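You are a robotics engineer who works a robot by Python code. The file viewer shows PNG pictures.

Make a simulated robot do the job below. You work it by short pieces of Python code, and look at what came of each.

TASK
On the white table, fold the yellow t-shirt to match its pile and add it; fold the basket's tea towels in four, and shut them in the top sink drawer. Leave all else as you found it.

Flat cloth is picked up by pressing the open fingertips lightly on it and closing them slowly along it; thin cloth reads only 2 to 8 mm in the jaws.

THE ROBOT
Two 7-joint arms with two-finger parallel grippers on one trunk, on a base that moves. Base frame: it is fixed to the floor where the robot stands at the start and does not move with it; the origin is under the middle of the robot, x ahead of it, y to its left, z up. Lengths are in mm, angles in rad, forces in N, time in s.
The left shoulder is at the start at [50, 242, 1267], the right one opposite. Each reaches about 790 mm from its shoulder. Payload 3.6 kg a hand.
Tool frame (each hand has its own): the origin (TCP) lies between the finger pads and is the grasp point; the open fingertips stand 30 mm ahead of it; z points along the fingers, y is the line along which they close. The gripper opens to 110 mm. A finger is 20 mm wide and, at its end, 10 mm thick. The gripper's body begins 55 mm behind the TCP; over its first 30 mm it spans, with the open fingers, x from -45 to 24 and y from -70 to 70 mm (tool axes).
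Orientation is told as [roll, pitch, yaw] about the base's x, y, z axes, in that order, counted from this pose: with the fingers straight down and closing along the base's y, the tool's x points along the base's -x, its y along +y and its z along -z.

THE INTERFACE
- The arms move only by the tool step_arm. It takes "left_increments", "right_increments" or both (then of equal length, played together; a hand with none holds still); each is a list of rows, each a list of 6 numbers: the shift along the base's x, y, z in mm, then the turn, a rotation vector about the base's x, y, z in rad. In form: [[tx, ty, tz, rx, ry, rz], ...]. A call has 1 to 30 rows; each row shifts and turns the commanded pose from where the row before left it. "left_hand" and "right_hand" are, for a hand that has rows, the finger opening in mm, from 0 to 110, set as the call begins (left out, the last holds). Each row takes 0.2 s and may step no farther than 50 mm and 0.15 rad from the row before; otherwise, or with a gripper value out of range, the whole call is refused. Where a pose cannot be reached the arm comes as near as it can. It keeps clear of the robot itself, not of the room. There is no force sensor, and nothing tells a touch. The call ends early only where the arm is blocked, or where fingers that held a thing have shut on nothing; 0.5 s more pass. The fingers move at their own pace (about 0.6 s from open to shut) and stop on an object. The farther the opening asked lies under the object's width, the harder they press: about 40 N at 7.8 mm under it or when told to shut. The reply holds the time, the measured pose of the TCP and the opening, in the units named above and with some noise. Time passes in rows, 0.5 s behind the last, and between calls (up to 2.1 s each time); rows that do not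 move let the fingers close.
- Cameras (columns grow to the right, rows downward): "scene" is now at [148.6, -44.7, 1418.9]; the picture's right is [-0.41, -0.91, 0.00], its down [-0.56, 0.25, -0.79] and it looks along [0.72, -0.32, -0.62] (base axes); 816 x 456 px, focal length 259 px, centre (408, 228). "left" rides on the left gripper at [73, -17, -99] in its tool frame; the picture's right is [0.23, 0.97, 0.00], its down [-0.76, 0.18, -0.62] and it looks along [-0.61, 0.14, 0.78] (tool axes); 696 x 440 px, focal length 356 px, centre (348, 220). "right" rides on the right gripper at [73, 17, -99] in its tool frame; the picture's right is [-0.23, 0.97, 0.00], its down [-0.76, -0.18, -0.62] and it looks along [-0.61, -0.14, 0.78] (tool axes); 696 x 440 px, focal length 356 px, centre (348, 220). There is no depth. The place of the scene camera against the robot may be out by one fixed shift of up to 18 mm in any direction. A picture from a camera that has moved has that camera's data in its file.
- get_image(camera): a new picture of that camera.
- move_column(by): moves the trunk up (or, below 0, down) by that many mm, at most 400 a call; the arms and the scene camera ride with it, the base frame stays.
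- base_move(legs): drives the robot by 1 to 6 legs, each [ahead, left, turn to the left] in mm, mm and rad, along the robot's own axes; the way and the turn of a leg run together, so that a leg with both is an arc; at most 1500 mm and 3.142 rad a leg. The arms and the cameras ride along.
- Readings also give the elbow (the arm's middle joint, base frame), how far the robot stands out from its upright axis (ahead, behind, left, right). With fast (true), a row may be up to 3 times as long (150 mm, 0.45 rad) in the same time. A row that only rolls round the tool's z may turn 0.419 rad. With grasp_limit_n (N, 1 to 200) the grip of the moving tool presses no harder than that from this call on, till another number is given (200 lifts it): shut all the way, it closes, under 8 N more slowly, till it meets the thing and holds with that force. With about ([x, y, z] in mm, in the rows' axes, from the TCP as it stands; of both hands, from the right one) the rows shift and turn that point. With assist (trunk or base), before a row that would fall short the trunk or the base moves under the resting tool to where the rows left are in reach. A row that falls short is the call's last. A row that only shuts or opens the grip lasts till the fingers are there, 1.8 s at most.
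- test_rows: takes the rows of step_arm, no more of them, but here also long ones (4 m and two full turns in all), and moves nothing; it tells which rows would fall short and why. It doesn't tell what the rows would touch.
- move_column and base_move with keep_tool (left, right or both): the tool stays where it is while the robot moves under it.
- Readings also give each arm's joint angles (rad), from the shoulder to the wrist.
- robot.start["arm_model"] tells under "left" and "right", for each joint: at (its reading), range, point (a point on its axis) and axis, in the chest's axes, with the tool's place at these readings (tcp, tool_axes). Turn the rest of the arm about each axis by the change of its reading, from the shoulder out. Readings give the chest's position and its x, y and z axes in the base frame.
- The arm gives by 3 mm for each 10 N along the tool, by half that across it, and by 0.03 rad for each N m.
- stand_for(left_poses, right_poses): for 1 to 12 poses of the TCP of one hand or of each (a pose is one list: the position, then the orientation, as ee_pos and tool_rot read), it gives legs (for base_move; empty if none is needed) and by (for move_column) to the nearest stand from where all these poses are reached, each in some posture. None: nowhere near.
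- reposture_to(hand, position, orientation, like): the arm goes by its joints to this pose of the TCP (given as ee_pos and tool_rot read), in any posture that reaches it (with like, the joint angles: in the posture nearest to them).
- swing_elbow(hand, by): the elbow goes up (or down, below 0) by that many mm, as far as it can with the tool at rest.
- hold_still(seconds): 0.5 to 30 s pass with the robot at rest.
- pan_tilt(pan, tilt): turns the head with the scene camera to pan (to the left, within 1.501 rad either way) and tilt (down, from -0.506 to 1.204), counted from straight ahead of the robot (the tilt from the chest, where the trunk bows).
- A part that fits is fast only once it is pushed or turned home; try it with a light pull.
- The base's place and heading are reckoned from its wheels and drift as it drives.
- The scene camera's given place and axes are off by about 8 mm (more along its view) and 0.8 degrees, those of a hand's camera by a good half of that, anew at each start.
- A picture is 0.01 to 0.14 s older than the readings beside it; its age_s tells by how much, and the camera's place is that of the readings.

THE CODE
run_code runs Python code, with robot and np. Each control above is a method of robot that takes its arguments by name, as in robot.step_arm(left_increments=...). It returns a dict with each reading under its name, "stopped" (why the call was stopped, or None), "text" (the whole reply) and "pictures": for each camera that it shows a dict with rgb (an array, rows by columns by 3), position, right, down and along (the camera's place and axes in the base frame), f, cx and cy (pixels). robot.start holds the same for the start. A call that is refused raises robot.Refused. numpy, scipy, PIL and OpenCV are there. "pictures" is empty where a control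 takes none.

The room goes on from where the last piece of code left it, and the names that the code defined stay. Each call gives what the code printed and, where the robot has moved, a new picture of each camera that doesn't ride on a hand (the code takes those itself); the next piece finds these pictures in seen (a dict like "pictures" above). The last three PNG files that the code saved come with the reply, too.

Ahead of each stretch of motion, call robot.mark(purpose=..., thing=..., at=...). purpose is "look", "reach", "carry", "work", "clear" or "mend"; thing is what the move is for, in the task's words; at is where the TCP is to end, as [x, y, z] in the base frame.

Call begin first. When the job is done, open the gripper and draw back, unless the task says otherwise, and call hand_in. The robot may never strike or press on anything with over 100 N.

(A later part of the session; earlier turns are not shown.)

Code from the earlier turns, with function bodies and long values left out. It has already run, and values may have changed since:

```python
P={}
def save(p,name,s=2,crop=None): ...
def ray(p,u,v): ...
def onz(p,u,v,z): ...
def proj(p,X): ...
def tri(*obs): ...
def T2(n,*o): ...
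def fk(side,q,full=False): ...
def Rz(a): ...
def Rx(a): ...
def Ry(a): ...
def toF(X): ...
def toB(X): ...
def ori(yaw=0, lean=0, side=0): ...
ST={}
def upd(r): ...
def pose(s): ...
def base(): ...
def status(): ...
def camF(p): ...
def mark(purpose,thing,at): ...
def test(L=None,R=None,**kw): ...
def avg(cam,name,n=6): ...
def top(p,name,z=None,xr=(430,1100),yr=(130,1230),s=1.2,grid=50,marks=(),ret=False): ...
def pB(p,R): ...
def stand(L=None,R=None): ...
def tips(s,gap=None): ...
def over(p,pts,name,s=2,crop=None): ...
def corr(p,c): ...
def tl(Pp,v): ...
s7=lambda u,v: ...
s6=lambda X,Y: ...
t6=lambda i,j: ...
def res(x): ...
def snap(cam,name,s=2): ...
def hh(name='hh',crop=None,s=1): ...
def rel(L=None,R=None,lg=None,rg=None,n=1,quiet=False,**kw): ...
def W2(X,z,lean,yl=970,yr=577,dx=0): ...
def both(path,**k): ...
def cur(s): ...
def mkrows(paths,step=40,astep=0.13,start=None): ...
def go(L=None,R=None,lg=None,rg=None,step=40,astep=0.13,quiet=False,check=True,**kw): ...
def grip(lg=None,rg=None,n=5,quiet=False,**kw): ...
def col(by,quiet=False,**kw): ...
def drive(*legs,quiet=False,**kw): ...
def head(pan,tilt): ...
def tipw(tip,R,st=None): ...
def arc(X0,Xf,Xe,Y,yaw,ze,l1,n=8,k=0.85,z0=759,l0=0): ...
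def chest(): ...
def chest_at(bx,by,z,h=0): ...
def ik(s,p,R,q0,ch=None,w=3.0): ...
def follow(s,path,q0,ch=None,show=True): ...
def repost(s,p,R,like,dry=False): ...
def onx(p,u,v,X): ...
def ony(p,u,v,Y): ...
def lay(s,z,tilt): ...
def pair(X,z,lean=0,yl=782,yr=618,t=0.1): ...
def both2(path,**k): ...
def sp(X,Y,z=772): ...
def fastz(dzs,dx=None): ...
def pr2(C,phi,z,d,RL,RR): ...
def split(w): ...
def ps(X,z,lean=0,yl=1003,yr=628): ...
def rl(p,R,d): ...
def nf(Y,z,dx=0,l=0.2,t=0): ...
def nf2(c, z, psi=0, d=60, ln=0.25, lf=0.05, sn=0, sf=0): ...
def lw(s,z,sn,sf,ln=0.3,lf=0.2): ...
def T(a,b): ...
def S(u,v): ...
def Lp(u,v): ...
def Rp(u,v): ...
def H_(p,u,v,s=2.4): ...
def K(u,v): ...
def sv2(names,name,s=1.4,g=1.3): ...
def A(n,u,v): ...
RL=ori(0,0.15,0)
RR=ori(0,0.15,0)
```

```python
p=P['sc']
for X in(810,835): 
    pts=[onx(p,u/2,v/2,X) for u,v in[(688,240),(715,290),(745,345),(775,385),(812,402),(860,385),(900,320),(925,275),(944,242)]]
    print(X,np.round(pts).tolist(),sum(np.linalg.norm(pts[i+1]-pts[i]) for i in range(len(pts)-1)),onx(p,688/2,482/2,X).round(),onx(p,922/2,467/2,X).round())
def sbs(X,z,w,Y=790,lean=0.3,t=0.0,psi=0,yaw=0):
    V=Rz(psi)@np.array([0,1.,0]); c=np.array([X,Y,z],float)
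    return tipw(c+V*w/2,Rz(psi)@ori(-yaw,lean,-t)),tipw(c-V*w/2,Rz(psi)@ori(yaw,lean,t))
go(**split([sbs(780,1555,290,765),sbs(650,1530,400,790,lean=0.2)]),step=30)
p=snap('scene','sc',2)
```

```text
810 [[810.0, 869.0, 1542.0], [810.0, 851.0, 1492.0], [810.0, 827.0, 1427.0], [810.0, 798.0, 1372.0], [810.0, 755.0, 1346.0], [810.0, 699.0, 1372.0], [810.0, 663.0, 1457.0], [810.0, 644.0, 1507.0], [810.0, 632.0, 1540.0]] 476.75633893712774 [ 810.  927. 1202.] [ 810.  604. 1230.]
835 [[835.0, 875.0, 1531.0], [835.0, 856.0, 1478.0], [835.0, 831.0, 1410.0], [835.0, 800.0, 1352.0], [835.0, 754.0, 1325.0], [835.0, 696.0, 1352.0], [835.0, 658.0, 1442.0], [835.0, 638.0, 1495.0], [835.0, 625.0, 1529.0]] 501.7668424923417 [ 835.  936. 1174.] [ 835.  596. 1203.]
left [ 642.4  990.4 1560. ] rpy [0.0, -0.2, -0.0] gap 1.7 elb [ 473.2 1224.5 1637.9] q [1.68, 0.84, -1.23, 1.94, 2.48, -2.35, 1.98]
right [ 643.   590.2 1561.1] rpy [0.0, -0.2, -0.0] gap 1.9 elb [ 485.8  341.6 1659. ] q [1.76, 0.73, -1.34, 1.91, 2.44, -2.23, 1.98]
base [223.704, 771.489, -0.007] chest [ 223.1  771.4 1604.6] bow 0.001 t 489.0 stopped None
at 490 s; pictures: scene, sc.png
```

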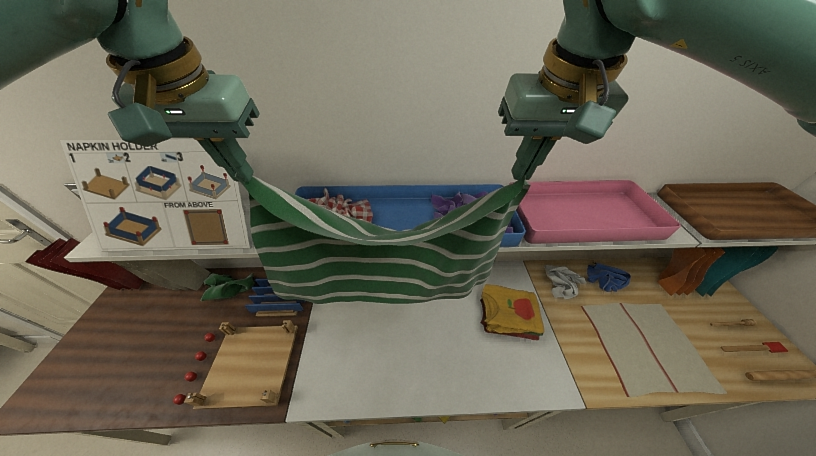

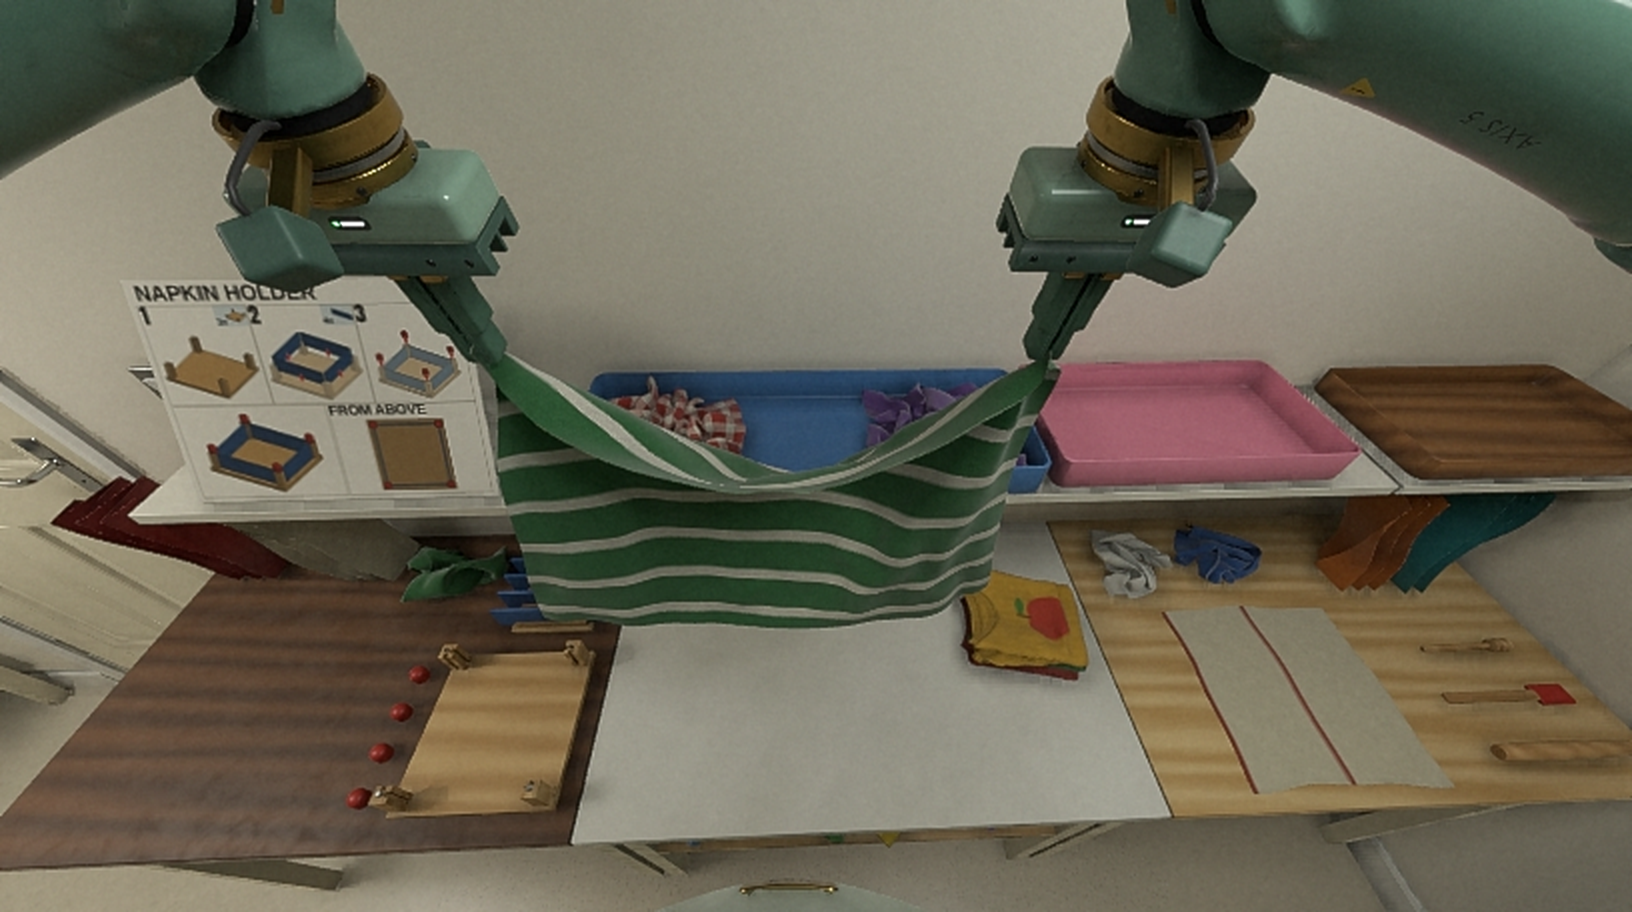

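```python
p=P['sc']
for X in(620,635,650,665): 
    pts=[onx(p,u/2,v/2,X) for u,v in[(503,358),(560,378),(620,405),(700,445),(760,465),(810,473),(880,445),(950,408),(1000,380),(1040,360)]]
    pts2=[onx(p,u/2,v/2,X) for u,v in[(503,365),(550,425),(620,465),(700,490),(780,493),(860,482),(930,450),(1000,410),(1040,365)]]
    ln=lambda q: sum(np.linalg.norm(q[i+1]-q[i]) for i in range(len(q)-1))
    print(X,round(ln(pts)),round(ln(pts2)),pts[0].round(),pts[5].round(),pts[-1].round(),[onx(p,u/2,v/2,X).round() for u,v in[(545,618),(760,627),(988,585)]])
hh(s=1.3)
```

```text
620 428 491 [ 620.  961. 1545.] [ 620.  758. 1430.] [ 620.  603. 1542.] [array([ 620., 1067., 1181.]), array([ 620.,  819., 1151.]), array([ 620.,  565., 1245.])]
635 451 517 [ 635.  972. 1535.] [ 635.  758. 1413.] [ 635.  595. 1532.] [array([ 635., 1083., 1151.]), array([ 635.,  822., 1120.]), array([ 635.,  554., 1219.])]
650 473 542 [ 650.  982. 1524.] [ 650.  758. 1397.] [ 650.  586. 1521.] [array([ 650., 1099., 1122.]), array([ 650.,  826., 1089.]), array([ 650.,  544., 1193.])]
665 496 568 [ 665.  993. 1514.] [ 665.  758. 1380.] [ 665.  578. 1510.] [array([ 665., 1115., 1092.]), array([ 665.,  829., 1058.]), array([ 665.,  534., 1167.])]
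at 492 s; pictures: hh.png
```

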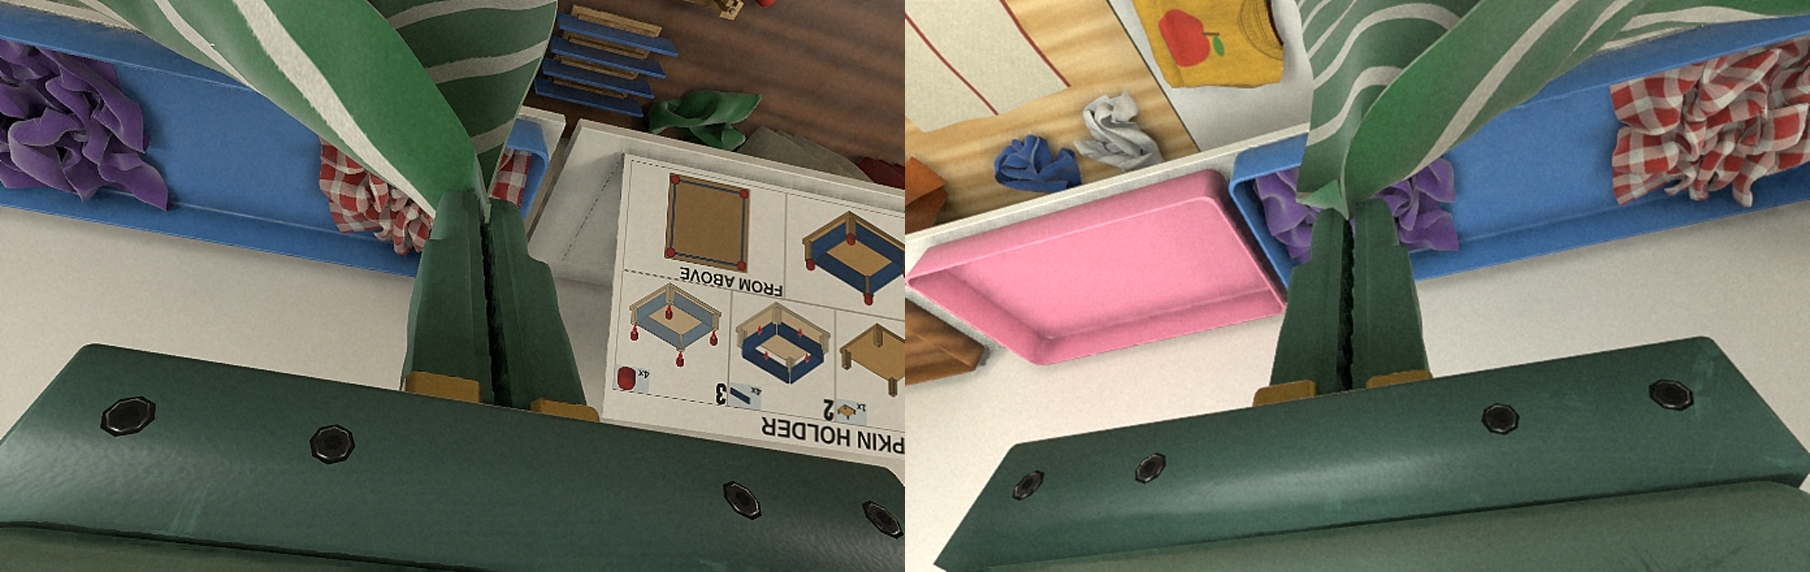

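```python
mark('carry','striped tea towel to the white table',[585,790,1210])
go(**split([sbs(590,1530,452,790,lean=0.15,t=0.1)]),step=25,quiet=True)
col(-350)
p=avg('scene','sc',3);save(p,'sc',2)
hh(s=1.3)
```

```text
left [ 584.1 1019.5 1210.3] rpy [-0.1, -0.15, 0.0] gap 1.7 elb [ 424.3 1282.2 1314.2] q [2.02, 1.14, -1.44, 2.25, 2.58, -2.06, 1.85]
right [ 584.9  560.6 1211.2] rpy [0.1, -0.15, 0.0] gap 1.9 elb [ 445.2  280.7 1341.1] q [2.12, 1.0, -1.56, 2.23, 2.53, -1.93, 1.87]
base [223.704, 771.489, -0.007] chest [ 256.2  771.  1256.4] bow 0.093 t 499.0 stopped None
[-368.0, 395.0]
at 500 s; pictures: scene, sc.png, hh.png
```

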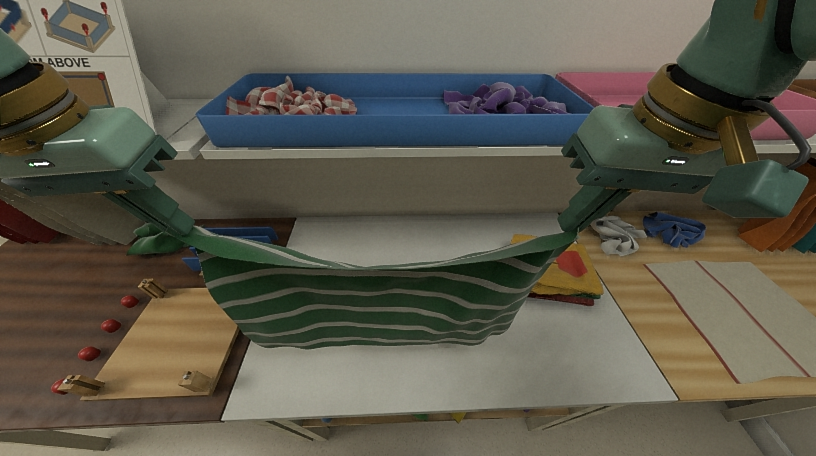

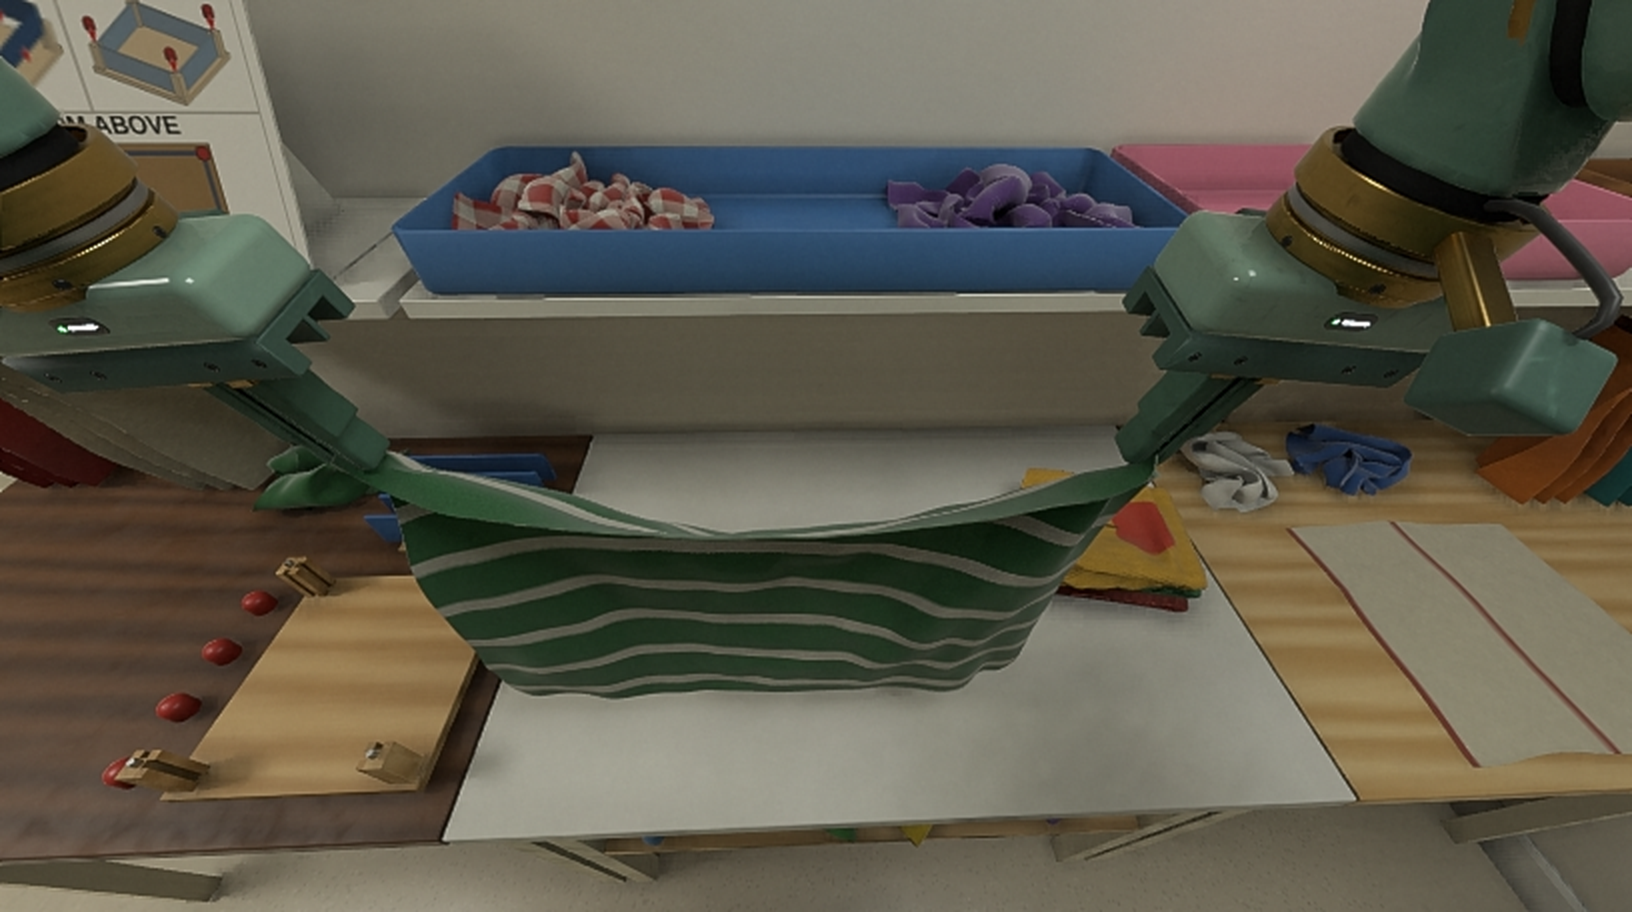

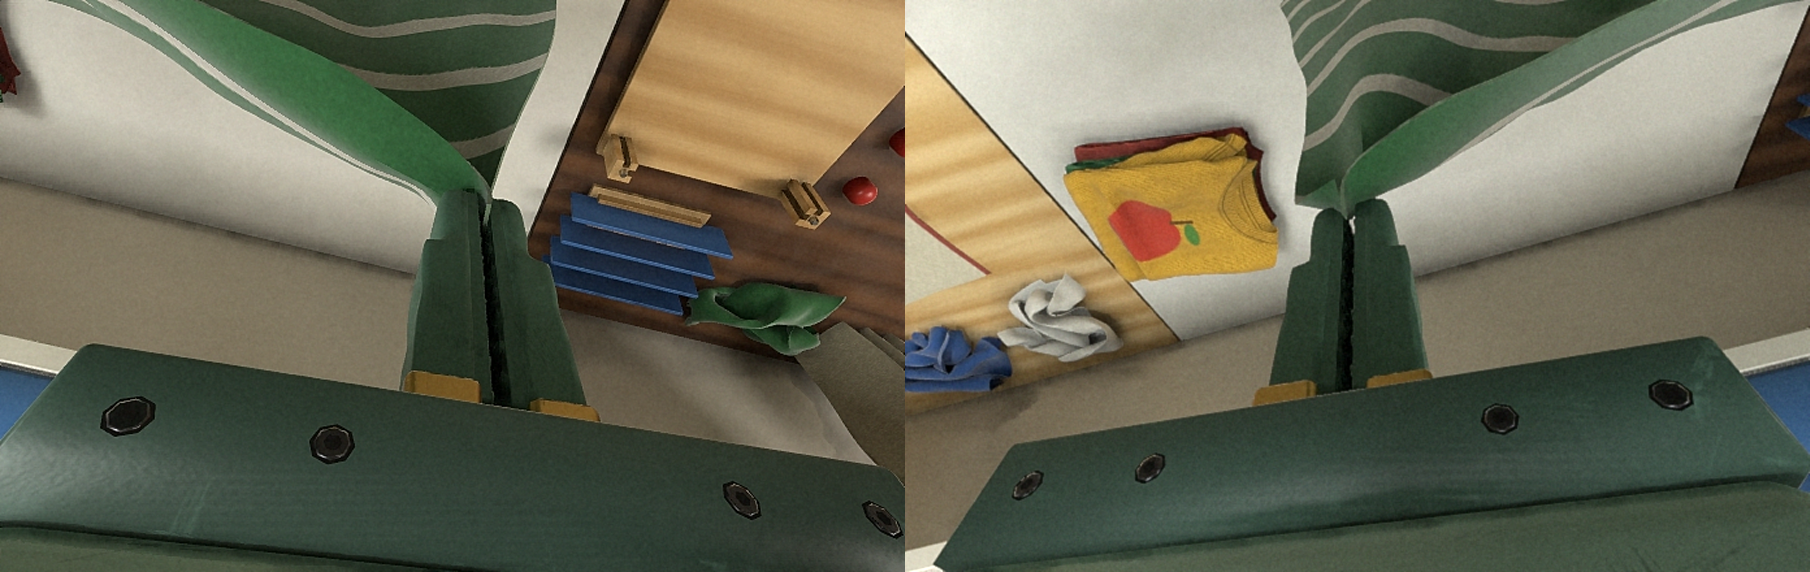

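```python
p=P['sc']
for X in(570,585,600): 
    print(X,[onx(p,u/2,v/2,X).round() for u,v in[(385,455),(780,531),(1140,460)]],[onx(p,u/2,v/2,X).round() for u,v in[(525,692),(600,697),(780,689),(960,690),(1012,662)]])
print(tri((P['hr'],(1285-905)/1.3,10/1.3),(p,1012/2,662/2)))
ws=[sbs(555,1150,468,790,lean=0.0,t=0.1),sbs(565,1112,468,790,lean=0.0,t=0.1),sbs(620,1075,468,790,lean=0.1,t=0.1),sbs(700,1005,468,790,lean=0.2,t=0.1),sbs(775,935,468,790,lean=0.3,t=0.1),sbs(650,835,468,790,lean=0.3,t=0.1),sbs(600,768,468,790,lean=0.3,t=0.1)]
print(test(**split(ws)))
```

```text
570 [array([ 570.,  984., 1199.]), array([ 570.,  778., 1128.]), array([ 570.,  576., 1192.])] [array([ 570., 1046.,  857.]), array([570., 976., 840.]), array([570., 790., 856.]), array([570., 604., 846.]), array([570., 570., 916.])]
585 [array([ 585., 1002., 1184.]), array([ 585.,  779., 1107.]), array([ 585.,  562., 1176.])] [array([ 585., 1068.,  815.]), array([585., 992., 797.]), array([585., 792., 814.]), array([585., 592., 803.]), array([585., 555., 879.])]
600 [array([ 600., 1019., 1169.]), array([ 600.,  781., 1086.]), array([ 600.,  547., 1160.])] [array([ 600., 1090.,  773.]), array([ 600., 1009.,  754.]), array([600., 794., 772.]), array([600., 580., 761.]), array([600., 540., 842.])]
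(array([609.8, 537.1, 829.7]), [array([-3. , -4.1]), array([-1.3, -2.2])])
every row is in reach
at 500 s; pictures: scene
```

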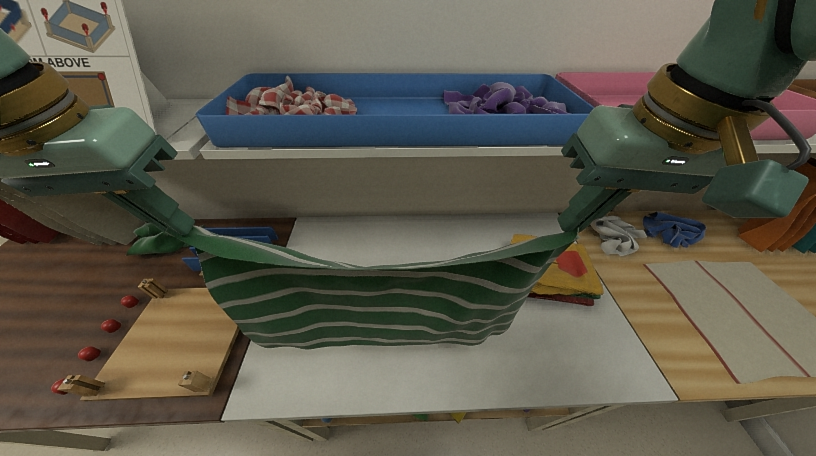

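```python
mark('work','striped tea towel (first fold)',[770,790,965])
W=470
ws=[sbs(555,1150,W,790,lean=0.0,t=0.1),sbs(562,1120,W,790,lean=0.0,t=0.1),sbs(620,1085,W,790,lean=0.1,t=0.1),sbs(700,1015,W,790,lean=0.2,t=0.1),sbs(775,945,W,790,lean=0.3,t=0.1)]
go(**split(ws),step=22)
p=avg('scene','sc',3);save(p,'sc',2)
top(p,'top',760,(440,900),(430,1150),1.8)
hh(s=1.3)
```

```text
left [ 766.3 1027.2  973. ] rpy [-0.1, -0.3, -0.0] gap 1.9 elb [ 491.5 1231.5 1189.2] q [1.35, 0.87, -1.45, 1.67, 1.61, -1.42, 1.23]
right [765.7 551.8 973. ] rpy [0.1, -0.3, 0.0] gap 1.9 elb [ 509.2  329.2 1201. ] q [1.44, 0.78, -1.58, 1.66, 1.61, -1.37, 1.31]
base [223.704, 771.489, -0.007] chest [ 256.5  771.1 1256.4] bow 0.093 t 504.2 stopped None
at 505 s; pictures: scene, sc.png, top.png, hh.png
```

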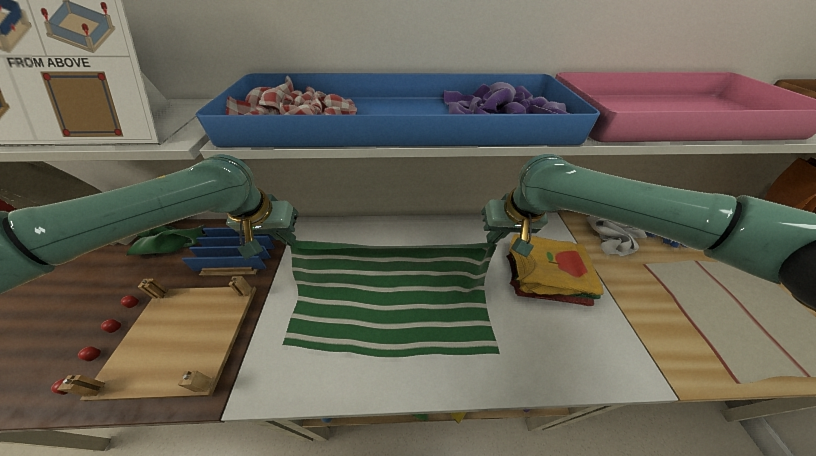

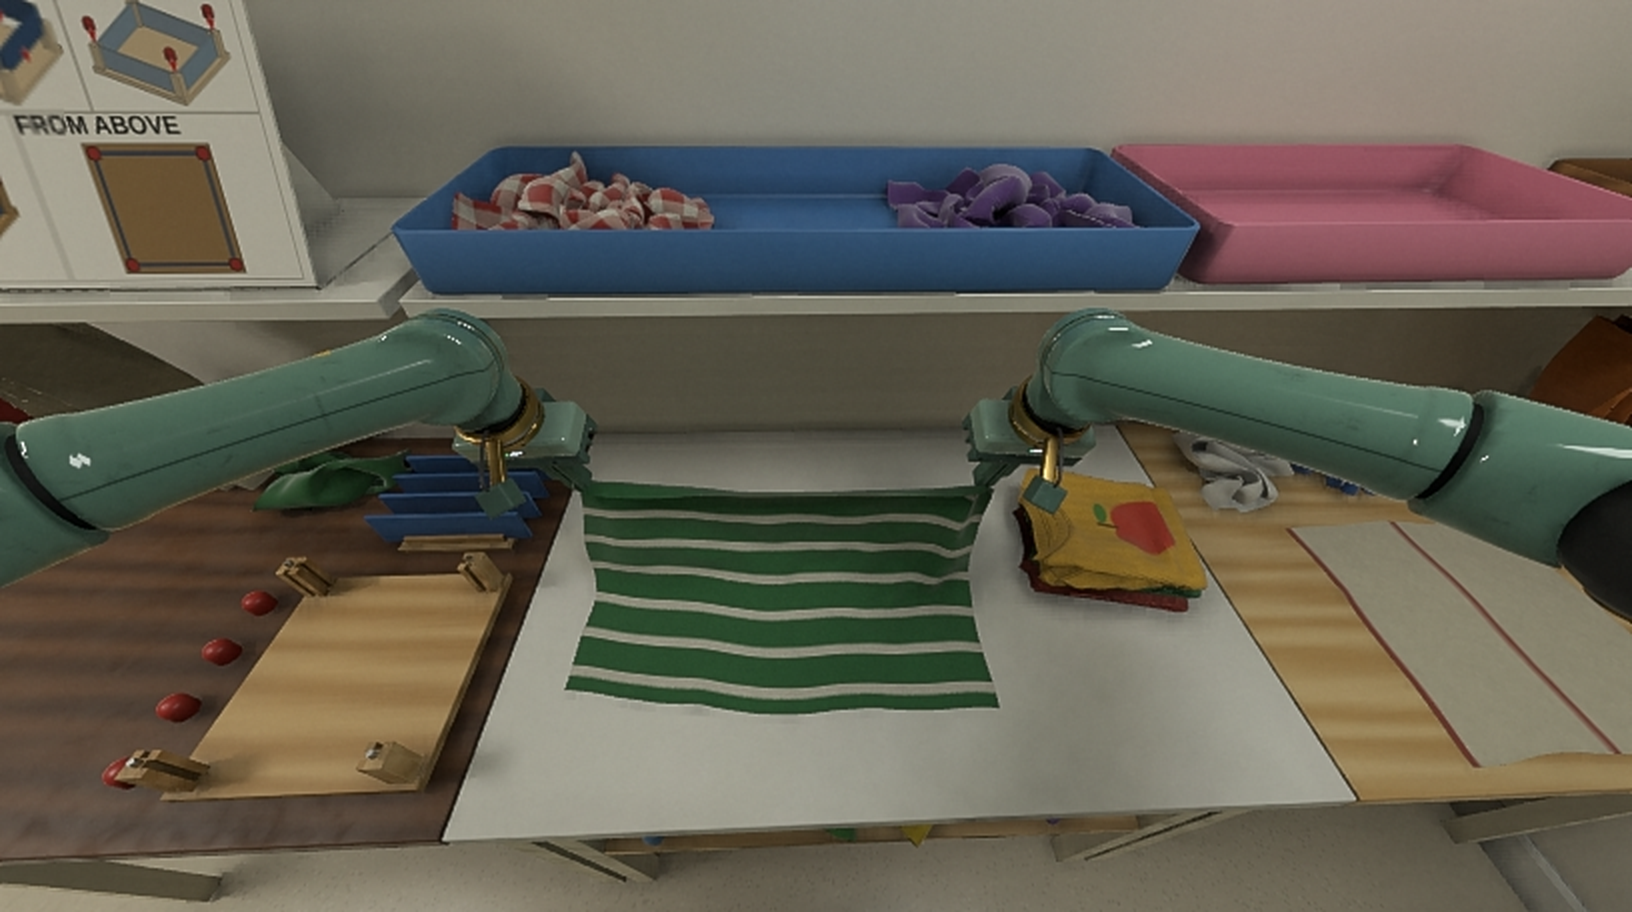

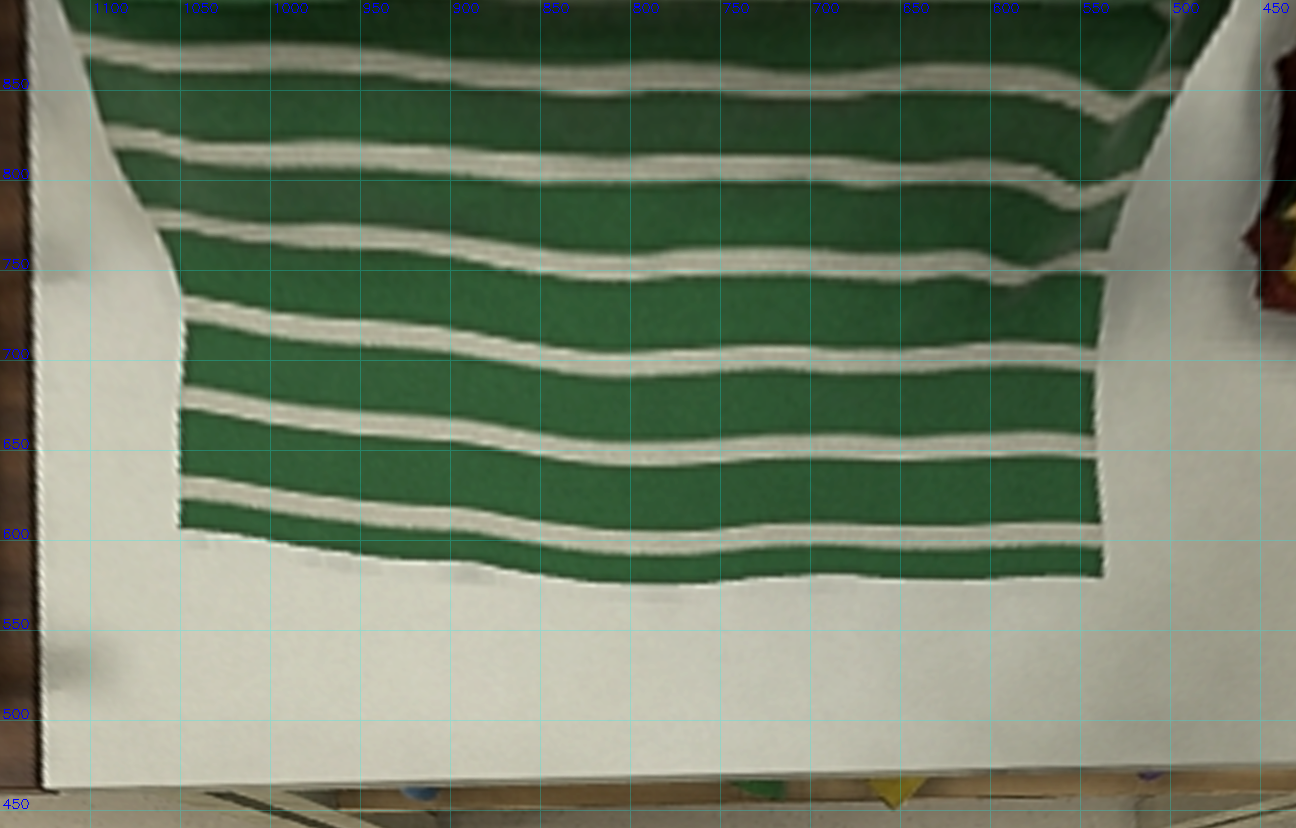

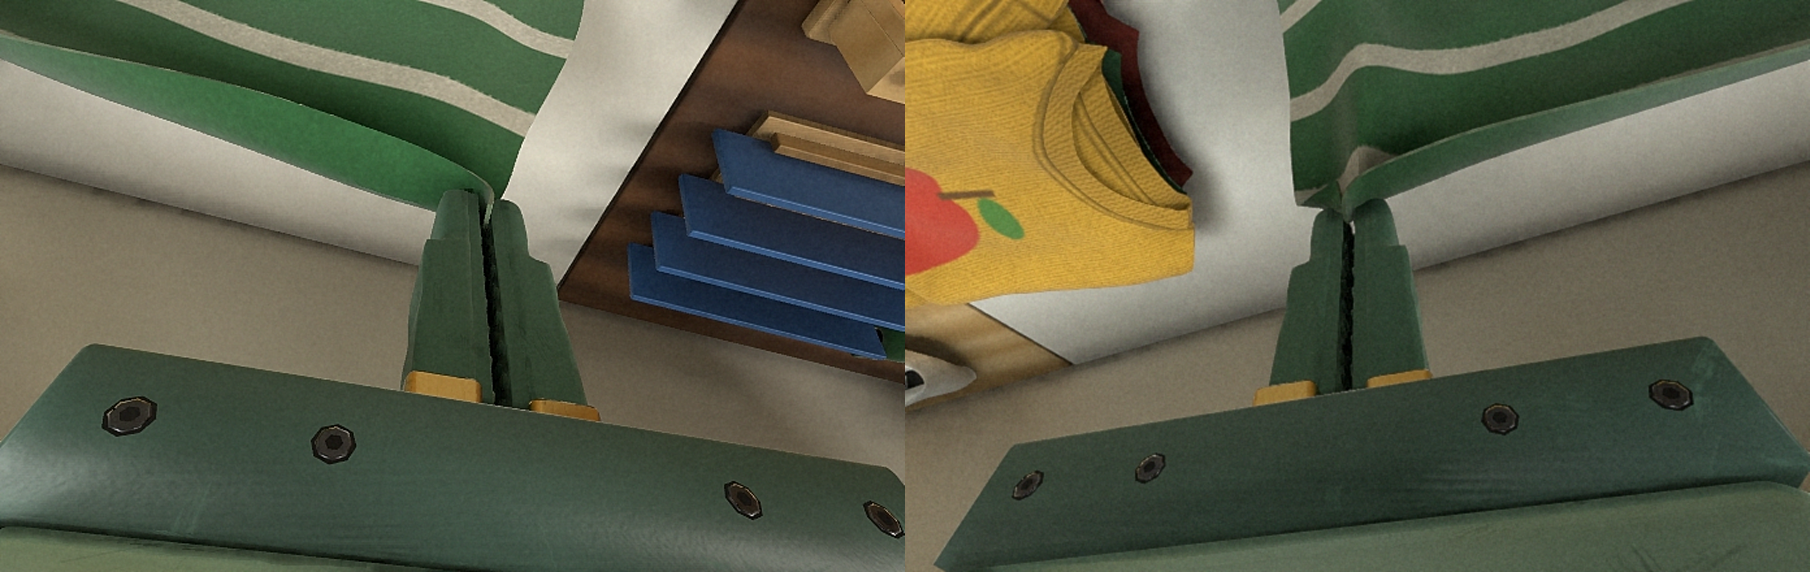

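```python
mark('work','striped tea towel (first fold)',[605,790,800])
ws=[sbs(735,908,W,790,lean=0.3,t=0.1,psi=-0.015),sbs(680,855,W+2,790,lean=0.3,t=0.1,psi=-0.035),sbs(635,812,W+3,790,lean=0.25,t=0.1,psi=-0.05),sbs(612,790,W+3,790,lean=0.2,t=0.1,psi=-0.055)]
go(**split(ws),step=20)
p=avg('scene','sc',3)
top(p,'top',760,(440,900),(430,1150),1.8)
hh(s=1.3)
```

```text
left [ 618.5 1029.3  819.3] rpy [-0.1, -0.2, -0.05] gap 1.9 elb [ 430.  1260.1 1136.1] q [1.0, 1.01, -1.61, 1.91, 1.17, -1.13, 1.35]
right [593.  551.3 819.9] rpy [0.11, -0.2, -0.06] gap 1.9 elb [ 445.5  296.1 1131.9] q [1.08, 0.92, -1.74, 2.0, 1.08, -1.2, 1.69]
base [223.704, 771.489, -0.007] chest [ 256.7  771.2 1254.8] bow 0.094 t 507.6 stopped None
at 508 s; pictures: scene, top.png, hh.png
```

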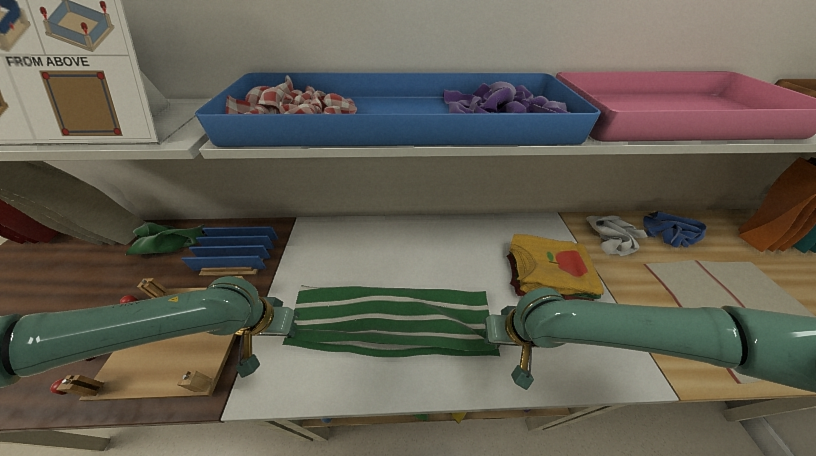

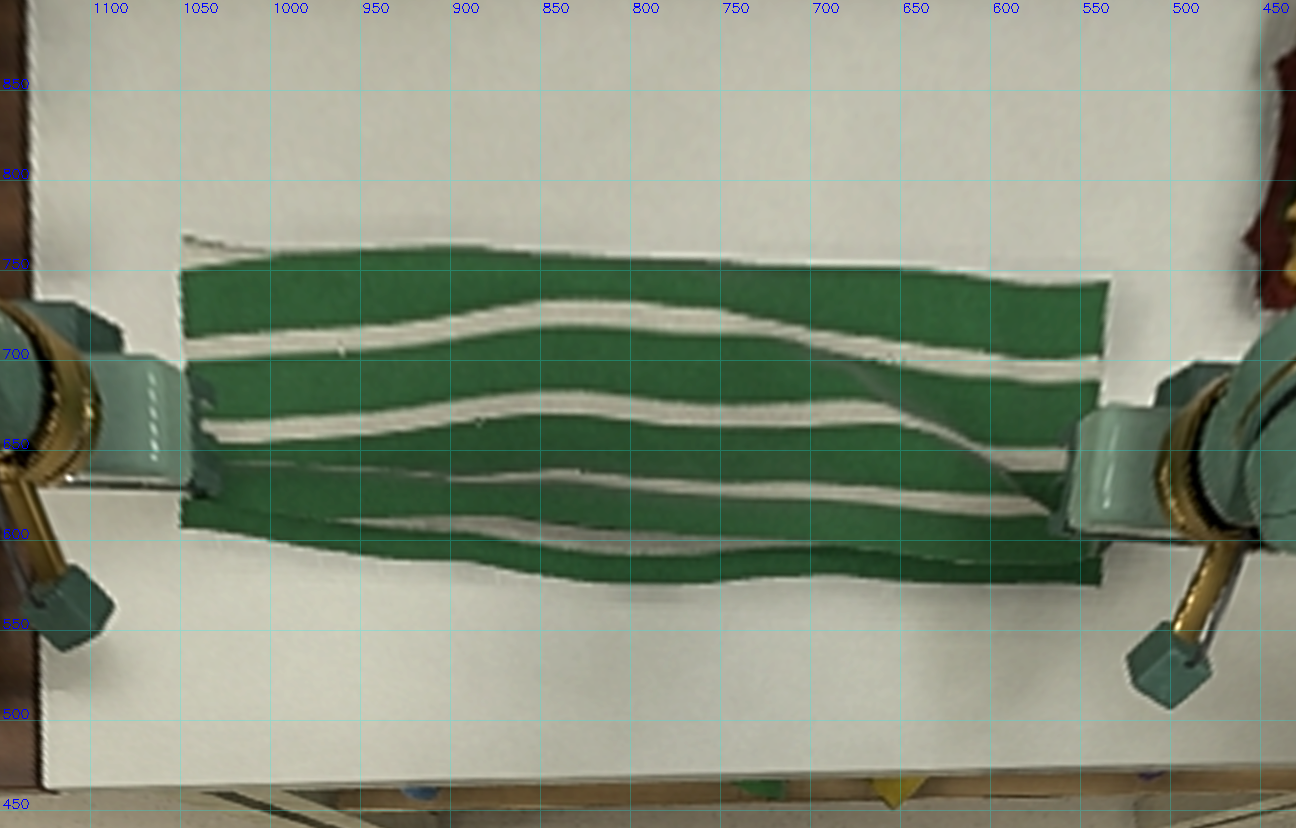

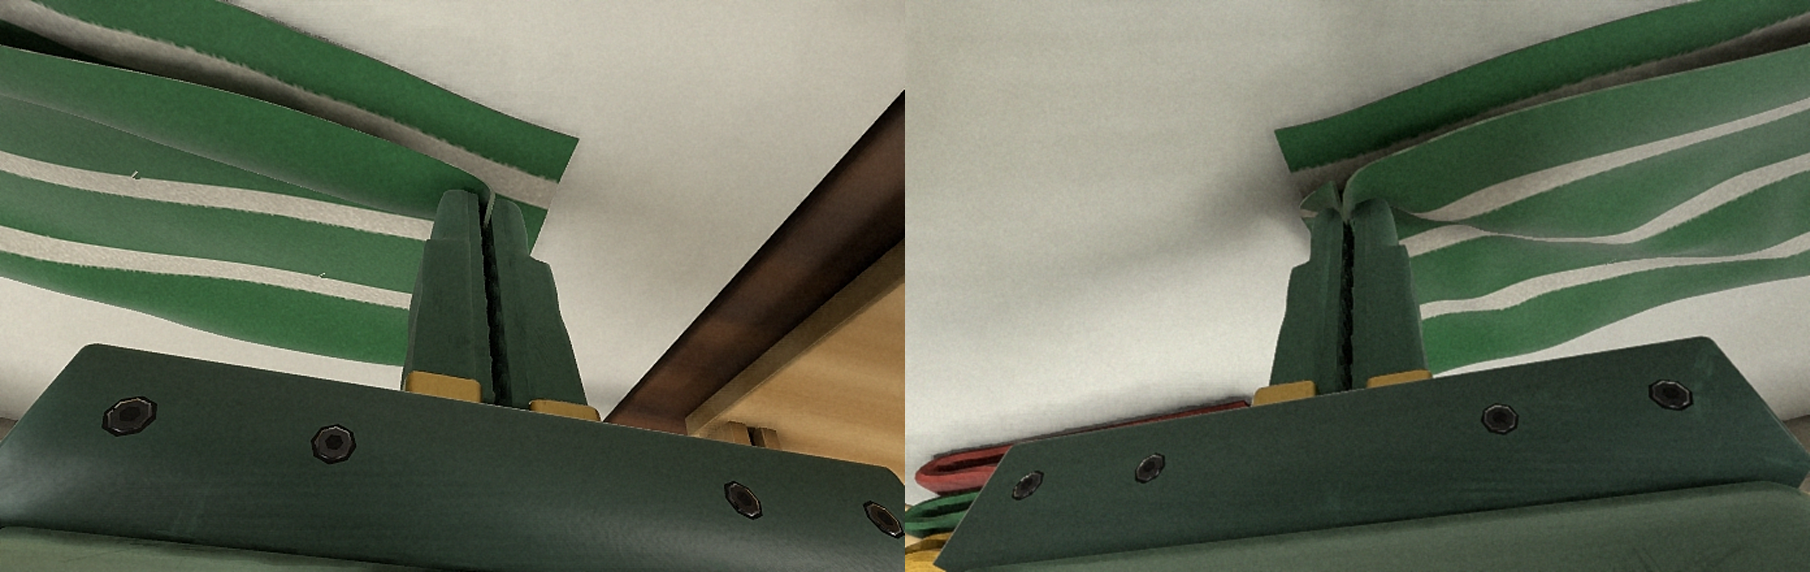

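```python
def hl(u,v,z=760): return onz(P['hl'],u/1.3,v/1.3,z).round(1)
def hr(u,v,z=760): return onz(P['hr'],(u-905)/1.3,v/1.3,z).round(1)
print('lower corners',hl(579,139),hr(1275,129))
print('lower edge',hl(400,76),hl(250,5),hr(1450,75),hr(1650,5))
print('top corners',hl(490,190,792),hr(1333,182,790),hr(1302,210,790))
print('top edge',hl(400,145,785),hl(250,97,785),hl(50,55,785),hr(1450,130,785),hr(1650,85,785))
```

```text
lower corners [ 606.6 1052.3  760. ] [574.  537.1 760. ]
lower edge [599.4 994.3 760. ] [588.7 950.6 760. ] [575.6 596.1 760. ] [574.7 658.8 760. ]
top corners [ 609.1 1027.3  792. ] [579.4 551.9 790. ] [585.7 539.9 790. ]
top edge [ 606.  1000.4  785. ] [601.5 959.2 785. ] [602.2 905.1 785. ] [578.2 588.6 785. ] [584.5 647.  785. ]
at 508 s; pictures: none, as the robot has not moved
```

```python
go(**split([sbs(605,776,476,792,lean=0.15,t=0.1,psi=-0.058),sbs(607,767,476,792,lean=0.15,t=0.1,psi=-0.058)]),step=10,quiet=True)
mark('clear','striped tea towel',[600,792,880])
grip(30,30,n=2,quiet=True,grasp_limit_n=200)
go(**split([sbs(607,800,486,792,lean=0.15,t=0.1,psi=-0.058),sbs(610,850,486,792,lean=0.15,t=0.1,psi=-0.058)]),step=30)
p=avg('scene','sc',3)
top(p,'top',762,(440,900),(430,1150),1.8)
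hh(s=1.3)
```

```text
left [ 620.7 1036.8  879.8] rpy [-0.1, -0.15, -0.06] gap 29.8 elb [ 427.5 1274.  1164.9] q [1.13, 1.09, -1.57, 2.02, 1.42, -1.29, 1.34]
right [592.6 545.5 879.7] rpy [0.1, -0.15, -0.06] gap 29.9 elb [ 446.   282.1 1165.9] q [1.22, 1.0, -1.73, 2.13, 1.32, -1.33, 1.69]
base [223.704, 771.489, -0.007] chest [ 256.8  771.1 1254.1] bow 0.094 t 511.4 stopped None
at 511 s; pictures: scene, top.png, hh.png
```

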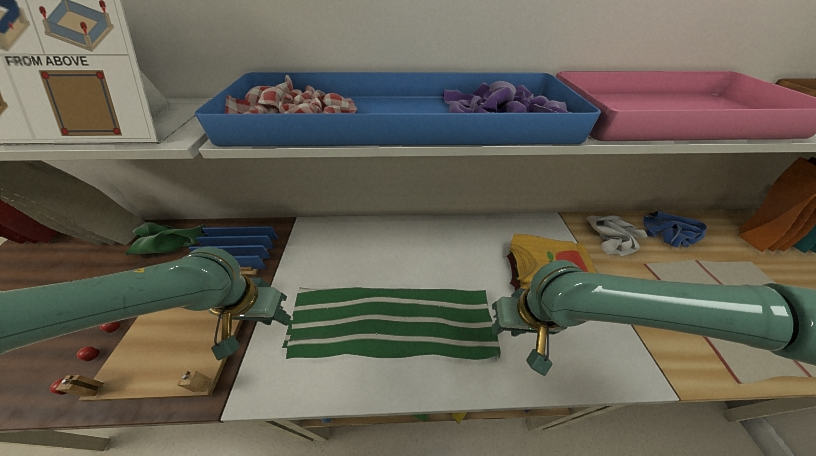

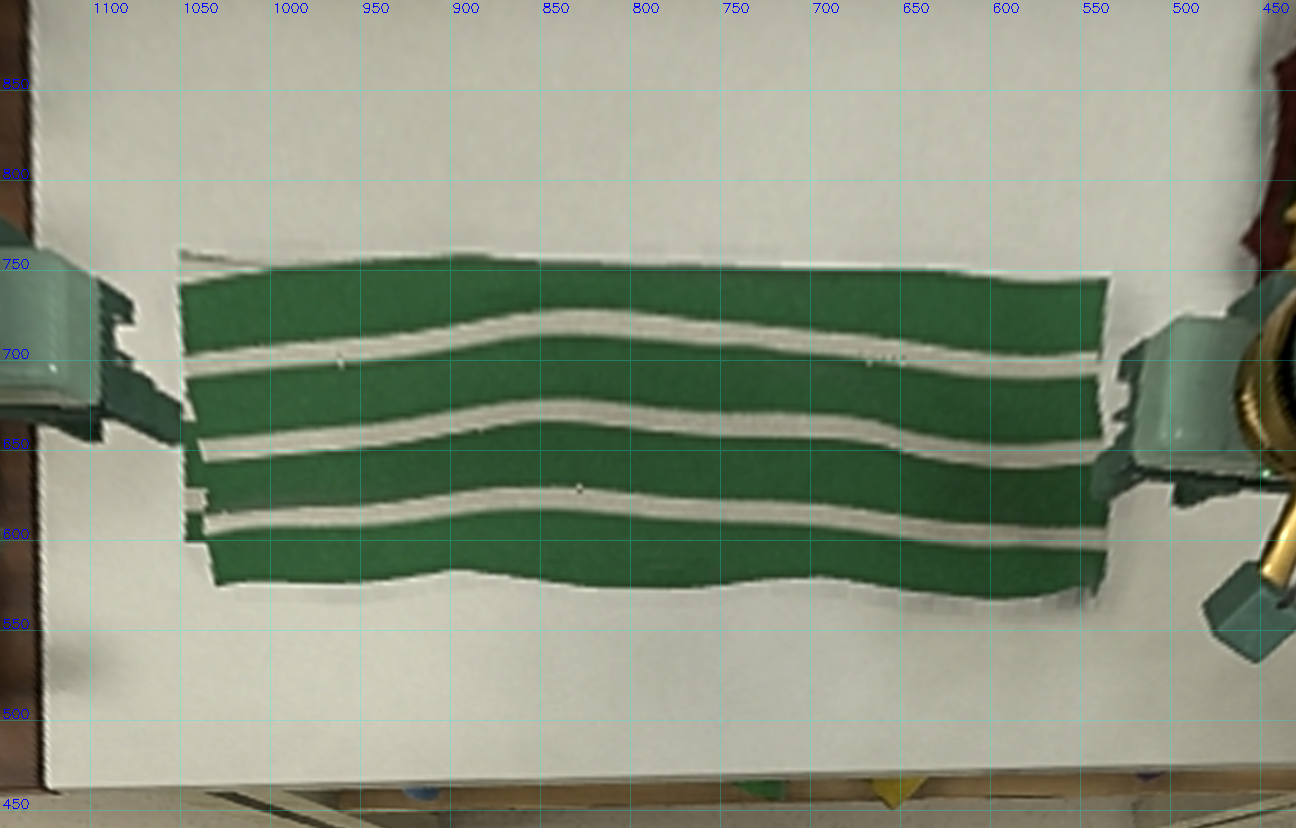

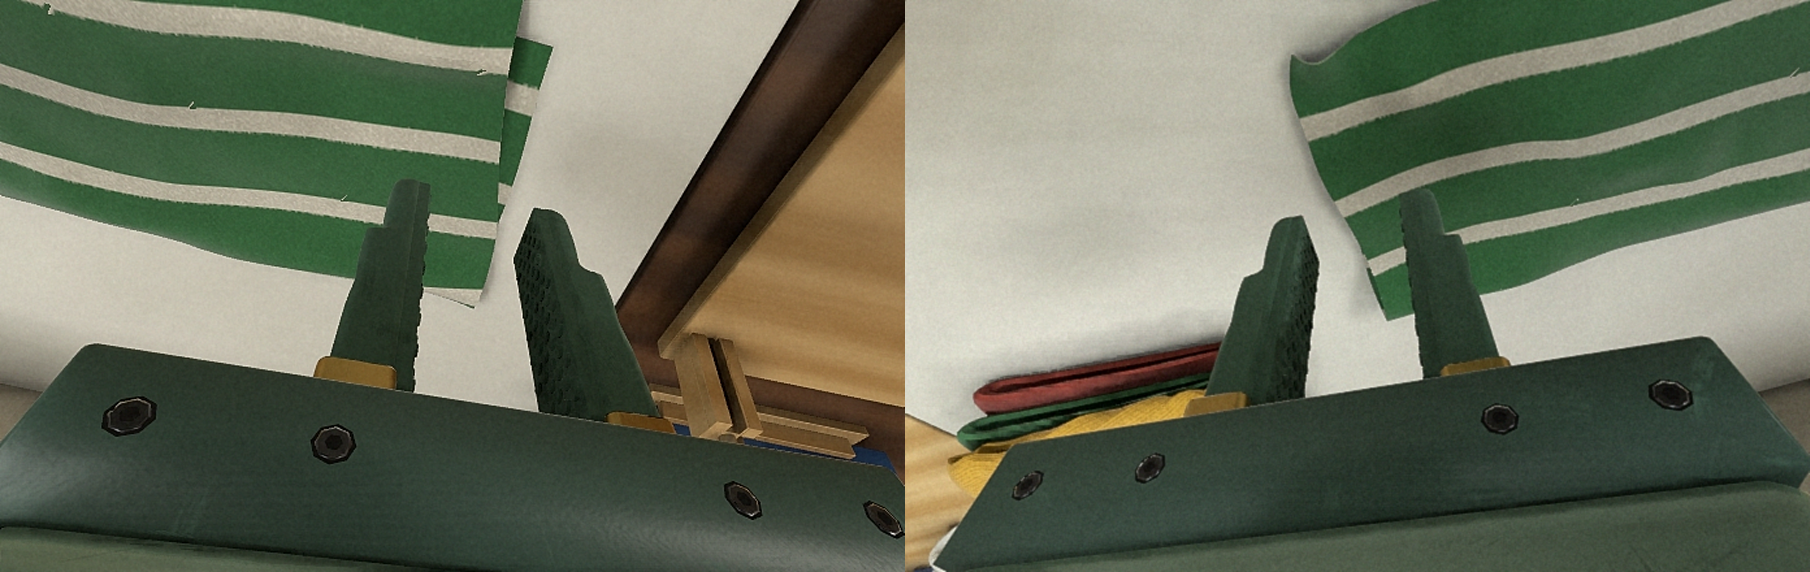

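```python
qL=np.array(ST['left_joint angles']);qR=np.array(ST['right_joint angles'])
a=nf2((662,790),800,d=66,ln=0.2,lf=0.1); b=nf2((662,790),756,d=66,ln=0.2,lf=0.1); c=nf2((642,790),1020,d=66,ln=0.15,lf=0.12)
Lp_=[tipw([600,920,835],ori(0,0.18,-0.05)),a[0],b[0],c[0]]
Rp_=[tipw([665,660,835],ori(1.6,0.12,0.05)),a[1],b[1],c[1]]
print(test(Lp_,Rp_))
oL=follow('left',Lp_,qL);oR=follow('right',Rp_,qR)
ch=chest_at(167,395,1256)
ws=[nf2((585,Y),z,d=66,ln=0.15,lf=0.12,sn=s,sf=s) for Y,z,s in[(510,1000,0),(400,900,0.3),(280,775,0.7)]]
follow('left',[w[0] for w in ws],oL[-1][0],ch);follow('right',[w[1] for w in ws],oR[-1][0],ch)
```

```text
every row is in reach
[595. 921. 864.] err 0 [1.09, 0.75, -1.63, 2.07, 1.27, -1.57, 1.89] elb [ 487. 1203. 1117.] wr [ 561.  931. 1051.]
[590. 790. 829.] err 0 [1.05, 0.29, -1.68, 1.77, 1.26, -1.72, 2.12] elb [ 527. 1073. 1073.] wr [ 552.  790. 1016.]
[590. 790. 785.] err 0 [0.98, 0.26, -1.71, 1.64, 1.14, -1.6, 2.04] elb [ 515. 1065. 1055.] wr [552. 790. 972.]
[ 572.  790. 1050.] err 0 [1.61, 0.31, -1.58, 2.11, 2.02, -1.97, 2.46] elb [ 584. 1077. 1237.] wr [ 543.  790. 1237.]
[661. 659. 865.] err 0 [1.33, 0.53, -1.79, 1.74, 1.49, -1.39, 0.13] elb [ 540.  396. 1153.] wr [ 639.  649. 1053.]
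[725. 790. 830.] err 0 [1.25, -0.03, -1.74, 0.99, 1.6, -1.4, -1.61] elb [ 558.  564. 1124.] wr [ 706.  790. 1019.]
[725. 790. 786.] err 0 [1.17, -0.1, -1.76, 0.8, 1.55, -1.29, -1.74] elb [ 543.  587. 1101.] wr [706. 790. 975.]
[ 704.  790. 1050.] err 0 [1.71, 0.12, -1.68, 1.48, 2.05, -1.74, -1.25] elb [ 588.  518. 1265.] wr [ 682.  790. 1238.]
[ 515.  510. 1030.] err 0 [1.52, 0.64, -1.56, 2.31, 1.92, -1.96, 2.3] elb [ 485.  799. 1216.] wr [ 486.  510. 1217.]
[515. 391. 928.] err 0 [1.43, 0.02, -1.83, 1.75, 1.92, -2.09, 2.53] elb [ 522.  614. 1175.] wr [ 488.  335. 1108.]
[516. 261. 798.] err 64 [0.82, -0.4, -1.57, 0.92, 1.34, -2.32, 2.26] elb [ 404.  488. 1049.] wr [471. 217. 975.]
[ 647.  510. 1030.] err 0 [1.65, -0.19, -1.68, 1.11, 2.02, -1.72, -1.3] elb [ 521.  241. 1247.] wr [ 625.  510. 1218.]
[648. 391. 928.] err 0 [1.36, 0.34, -1.63, 1.56, 1.63, -1.28, -1.55] elb [ 510.   76. 1163.] wr [ 626.  335. 1109.]
[648. 261. 798.] err 0 [0.86, 0.63, -1.31, 1.28, 1.94, -0.87, -2.7] elb [ 413.   -6. 1067.] wr [631. 138. 942.]
at 511 s; pictures: scene
```

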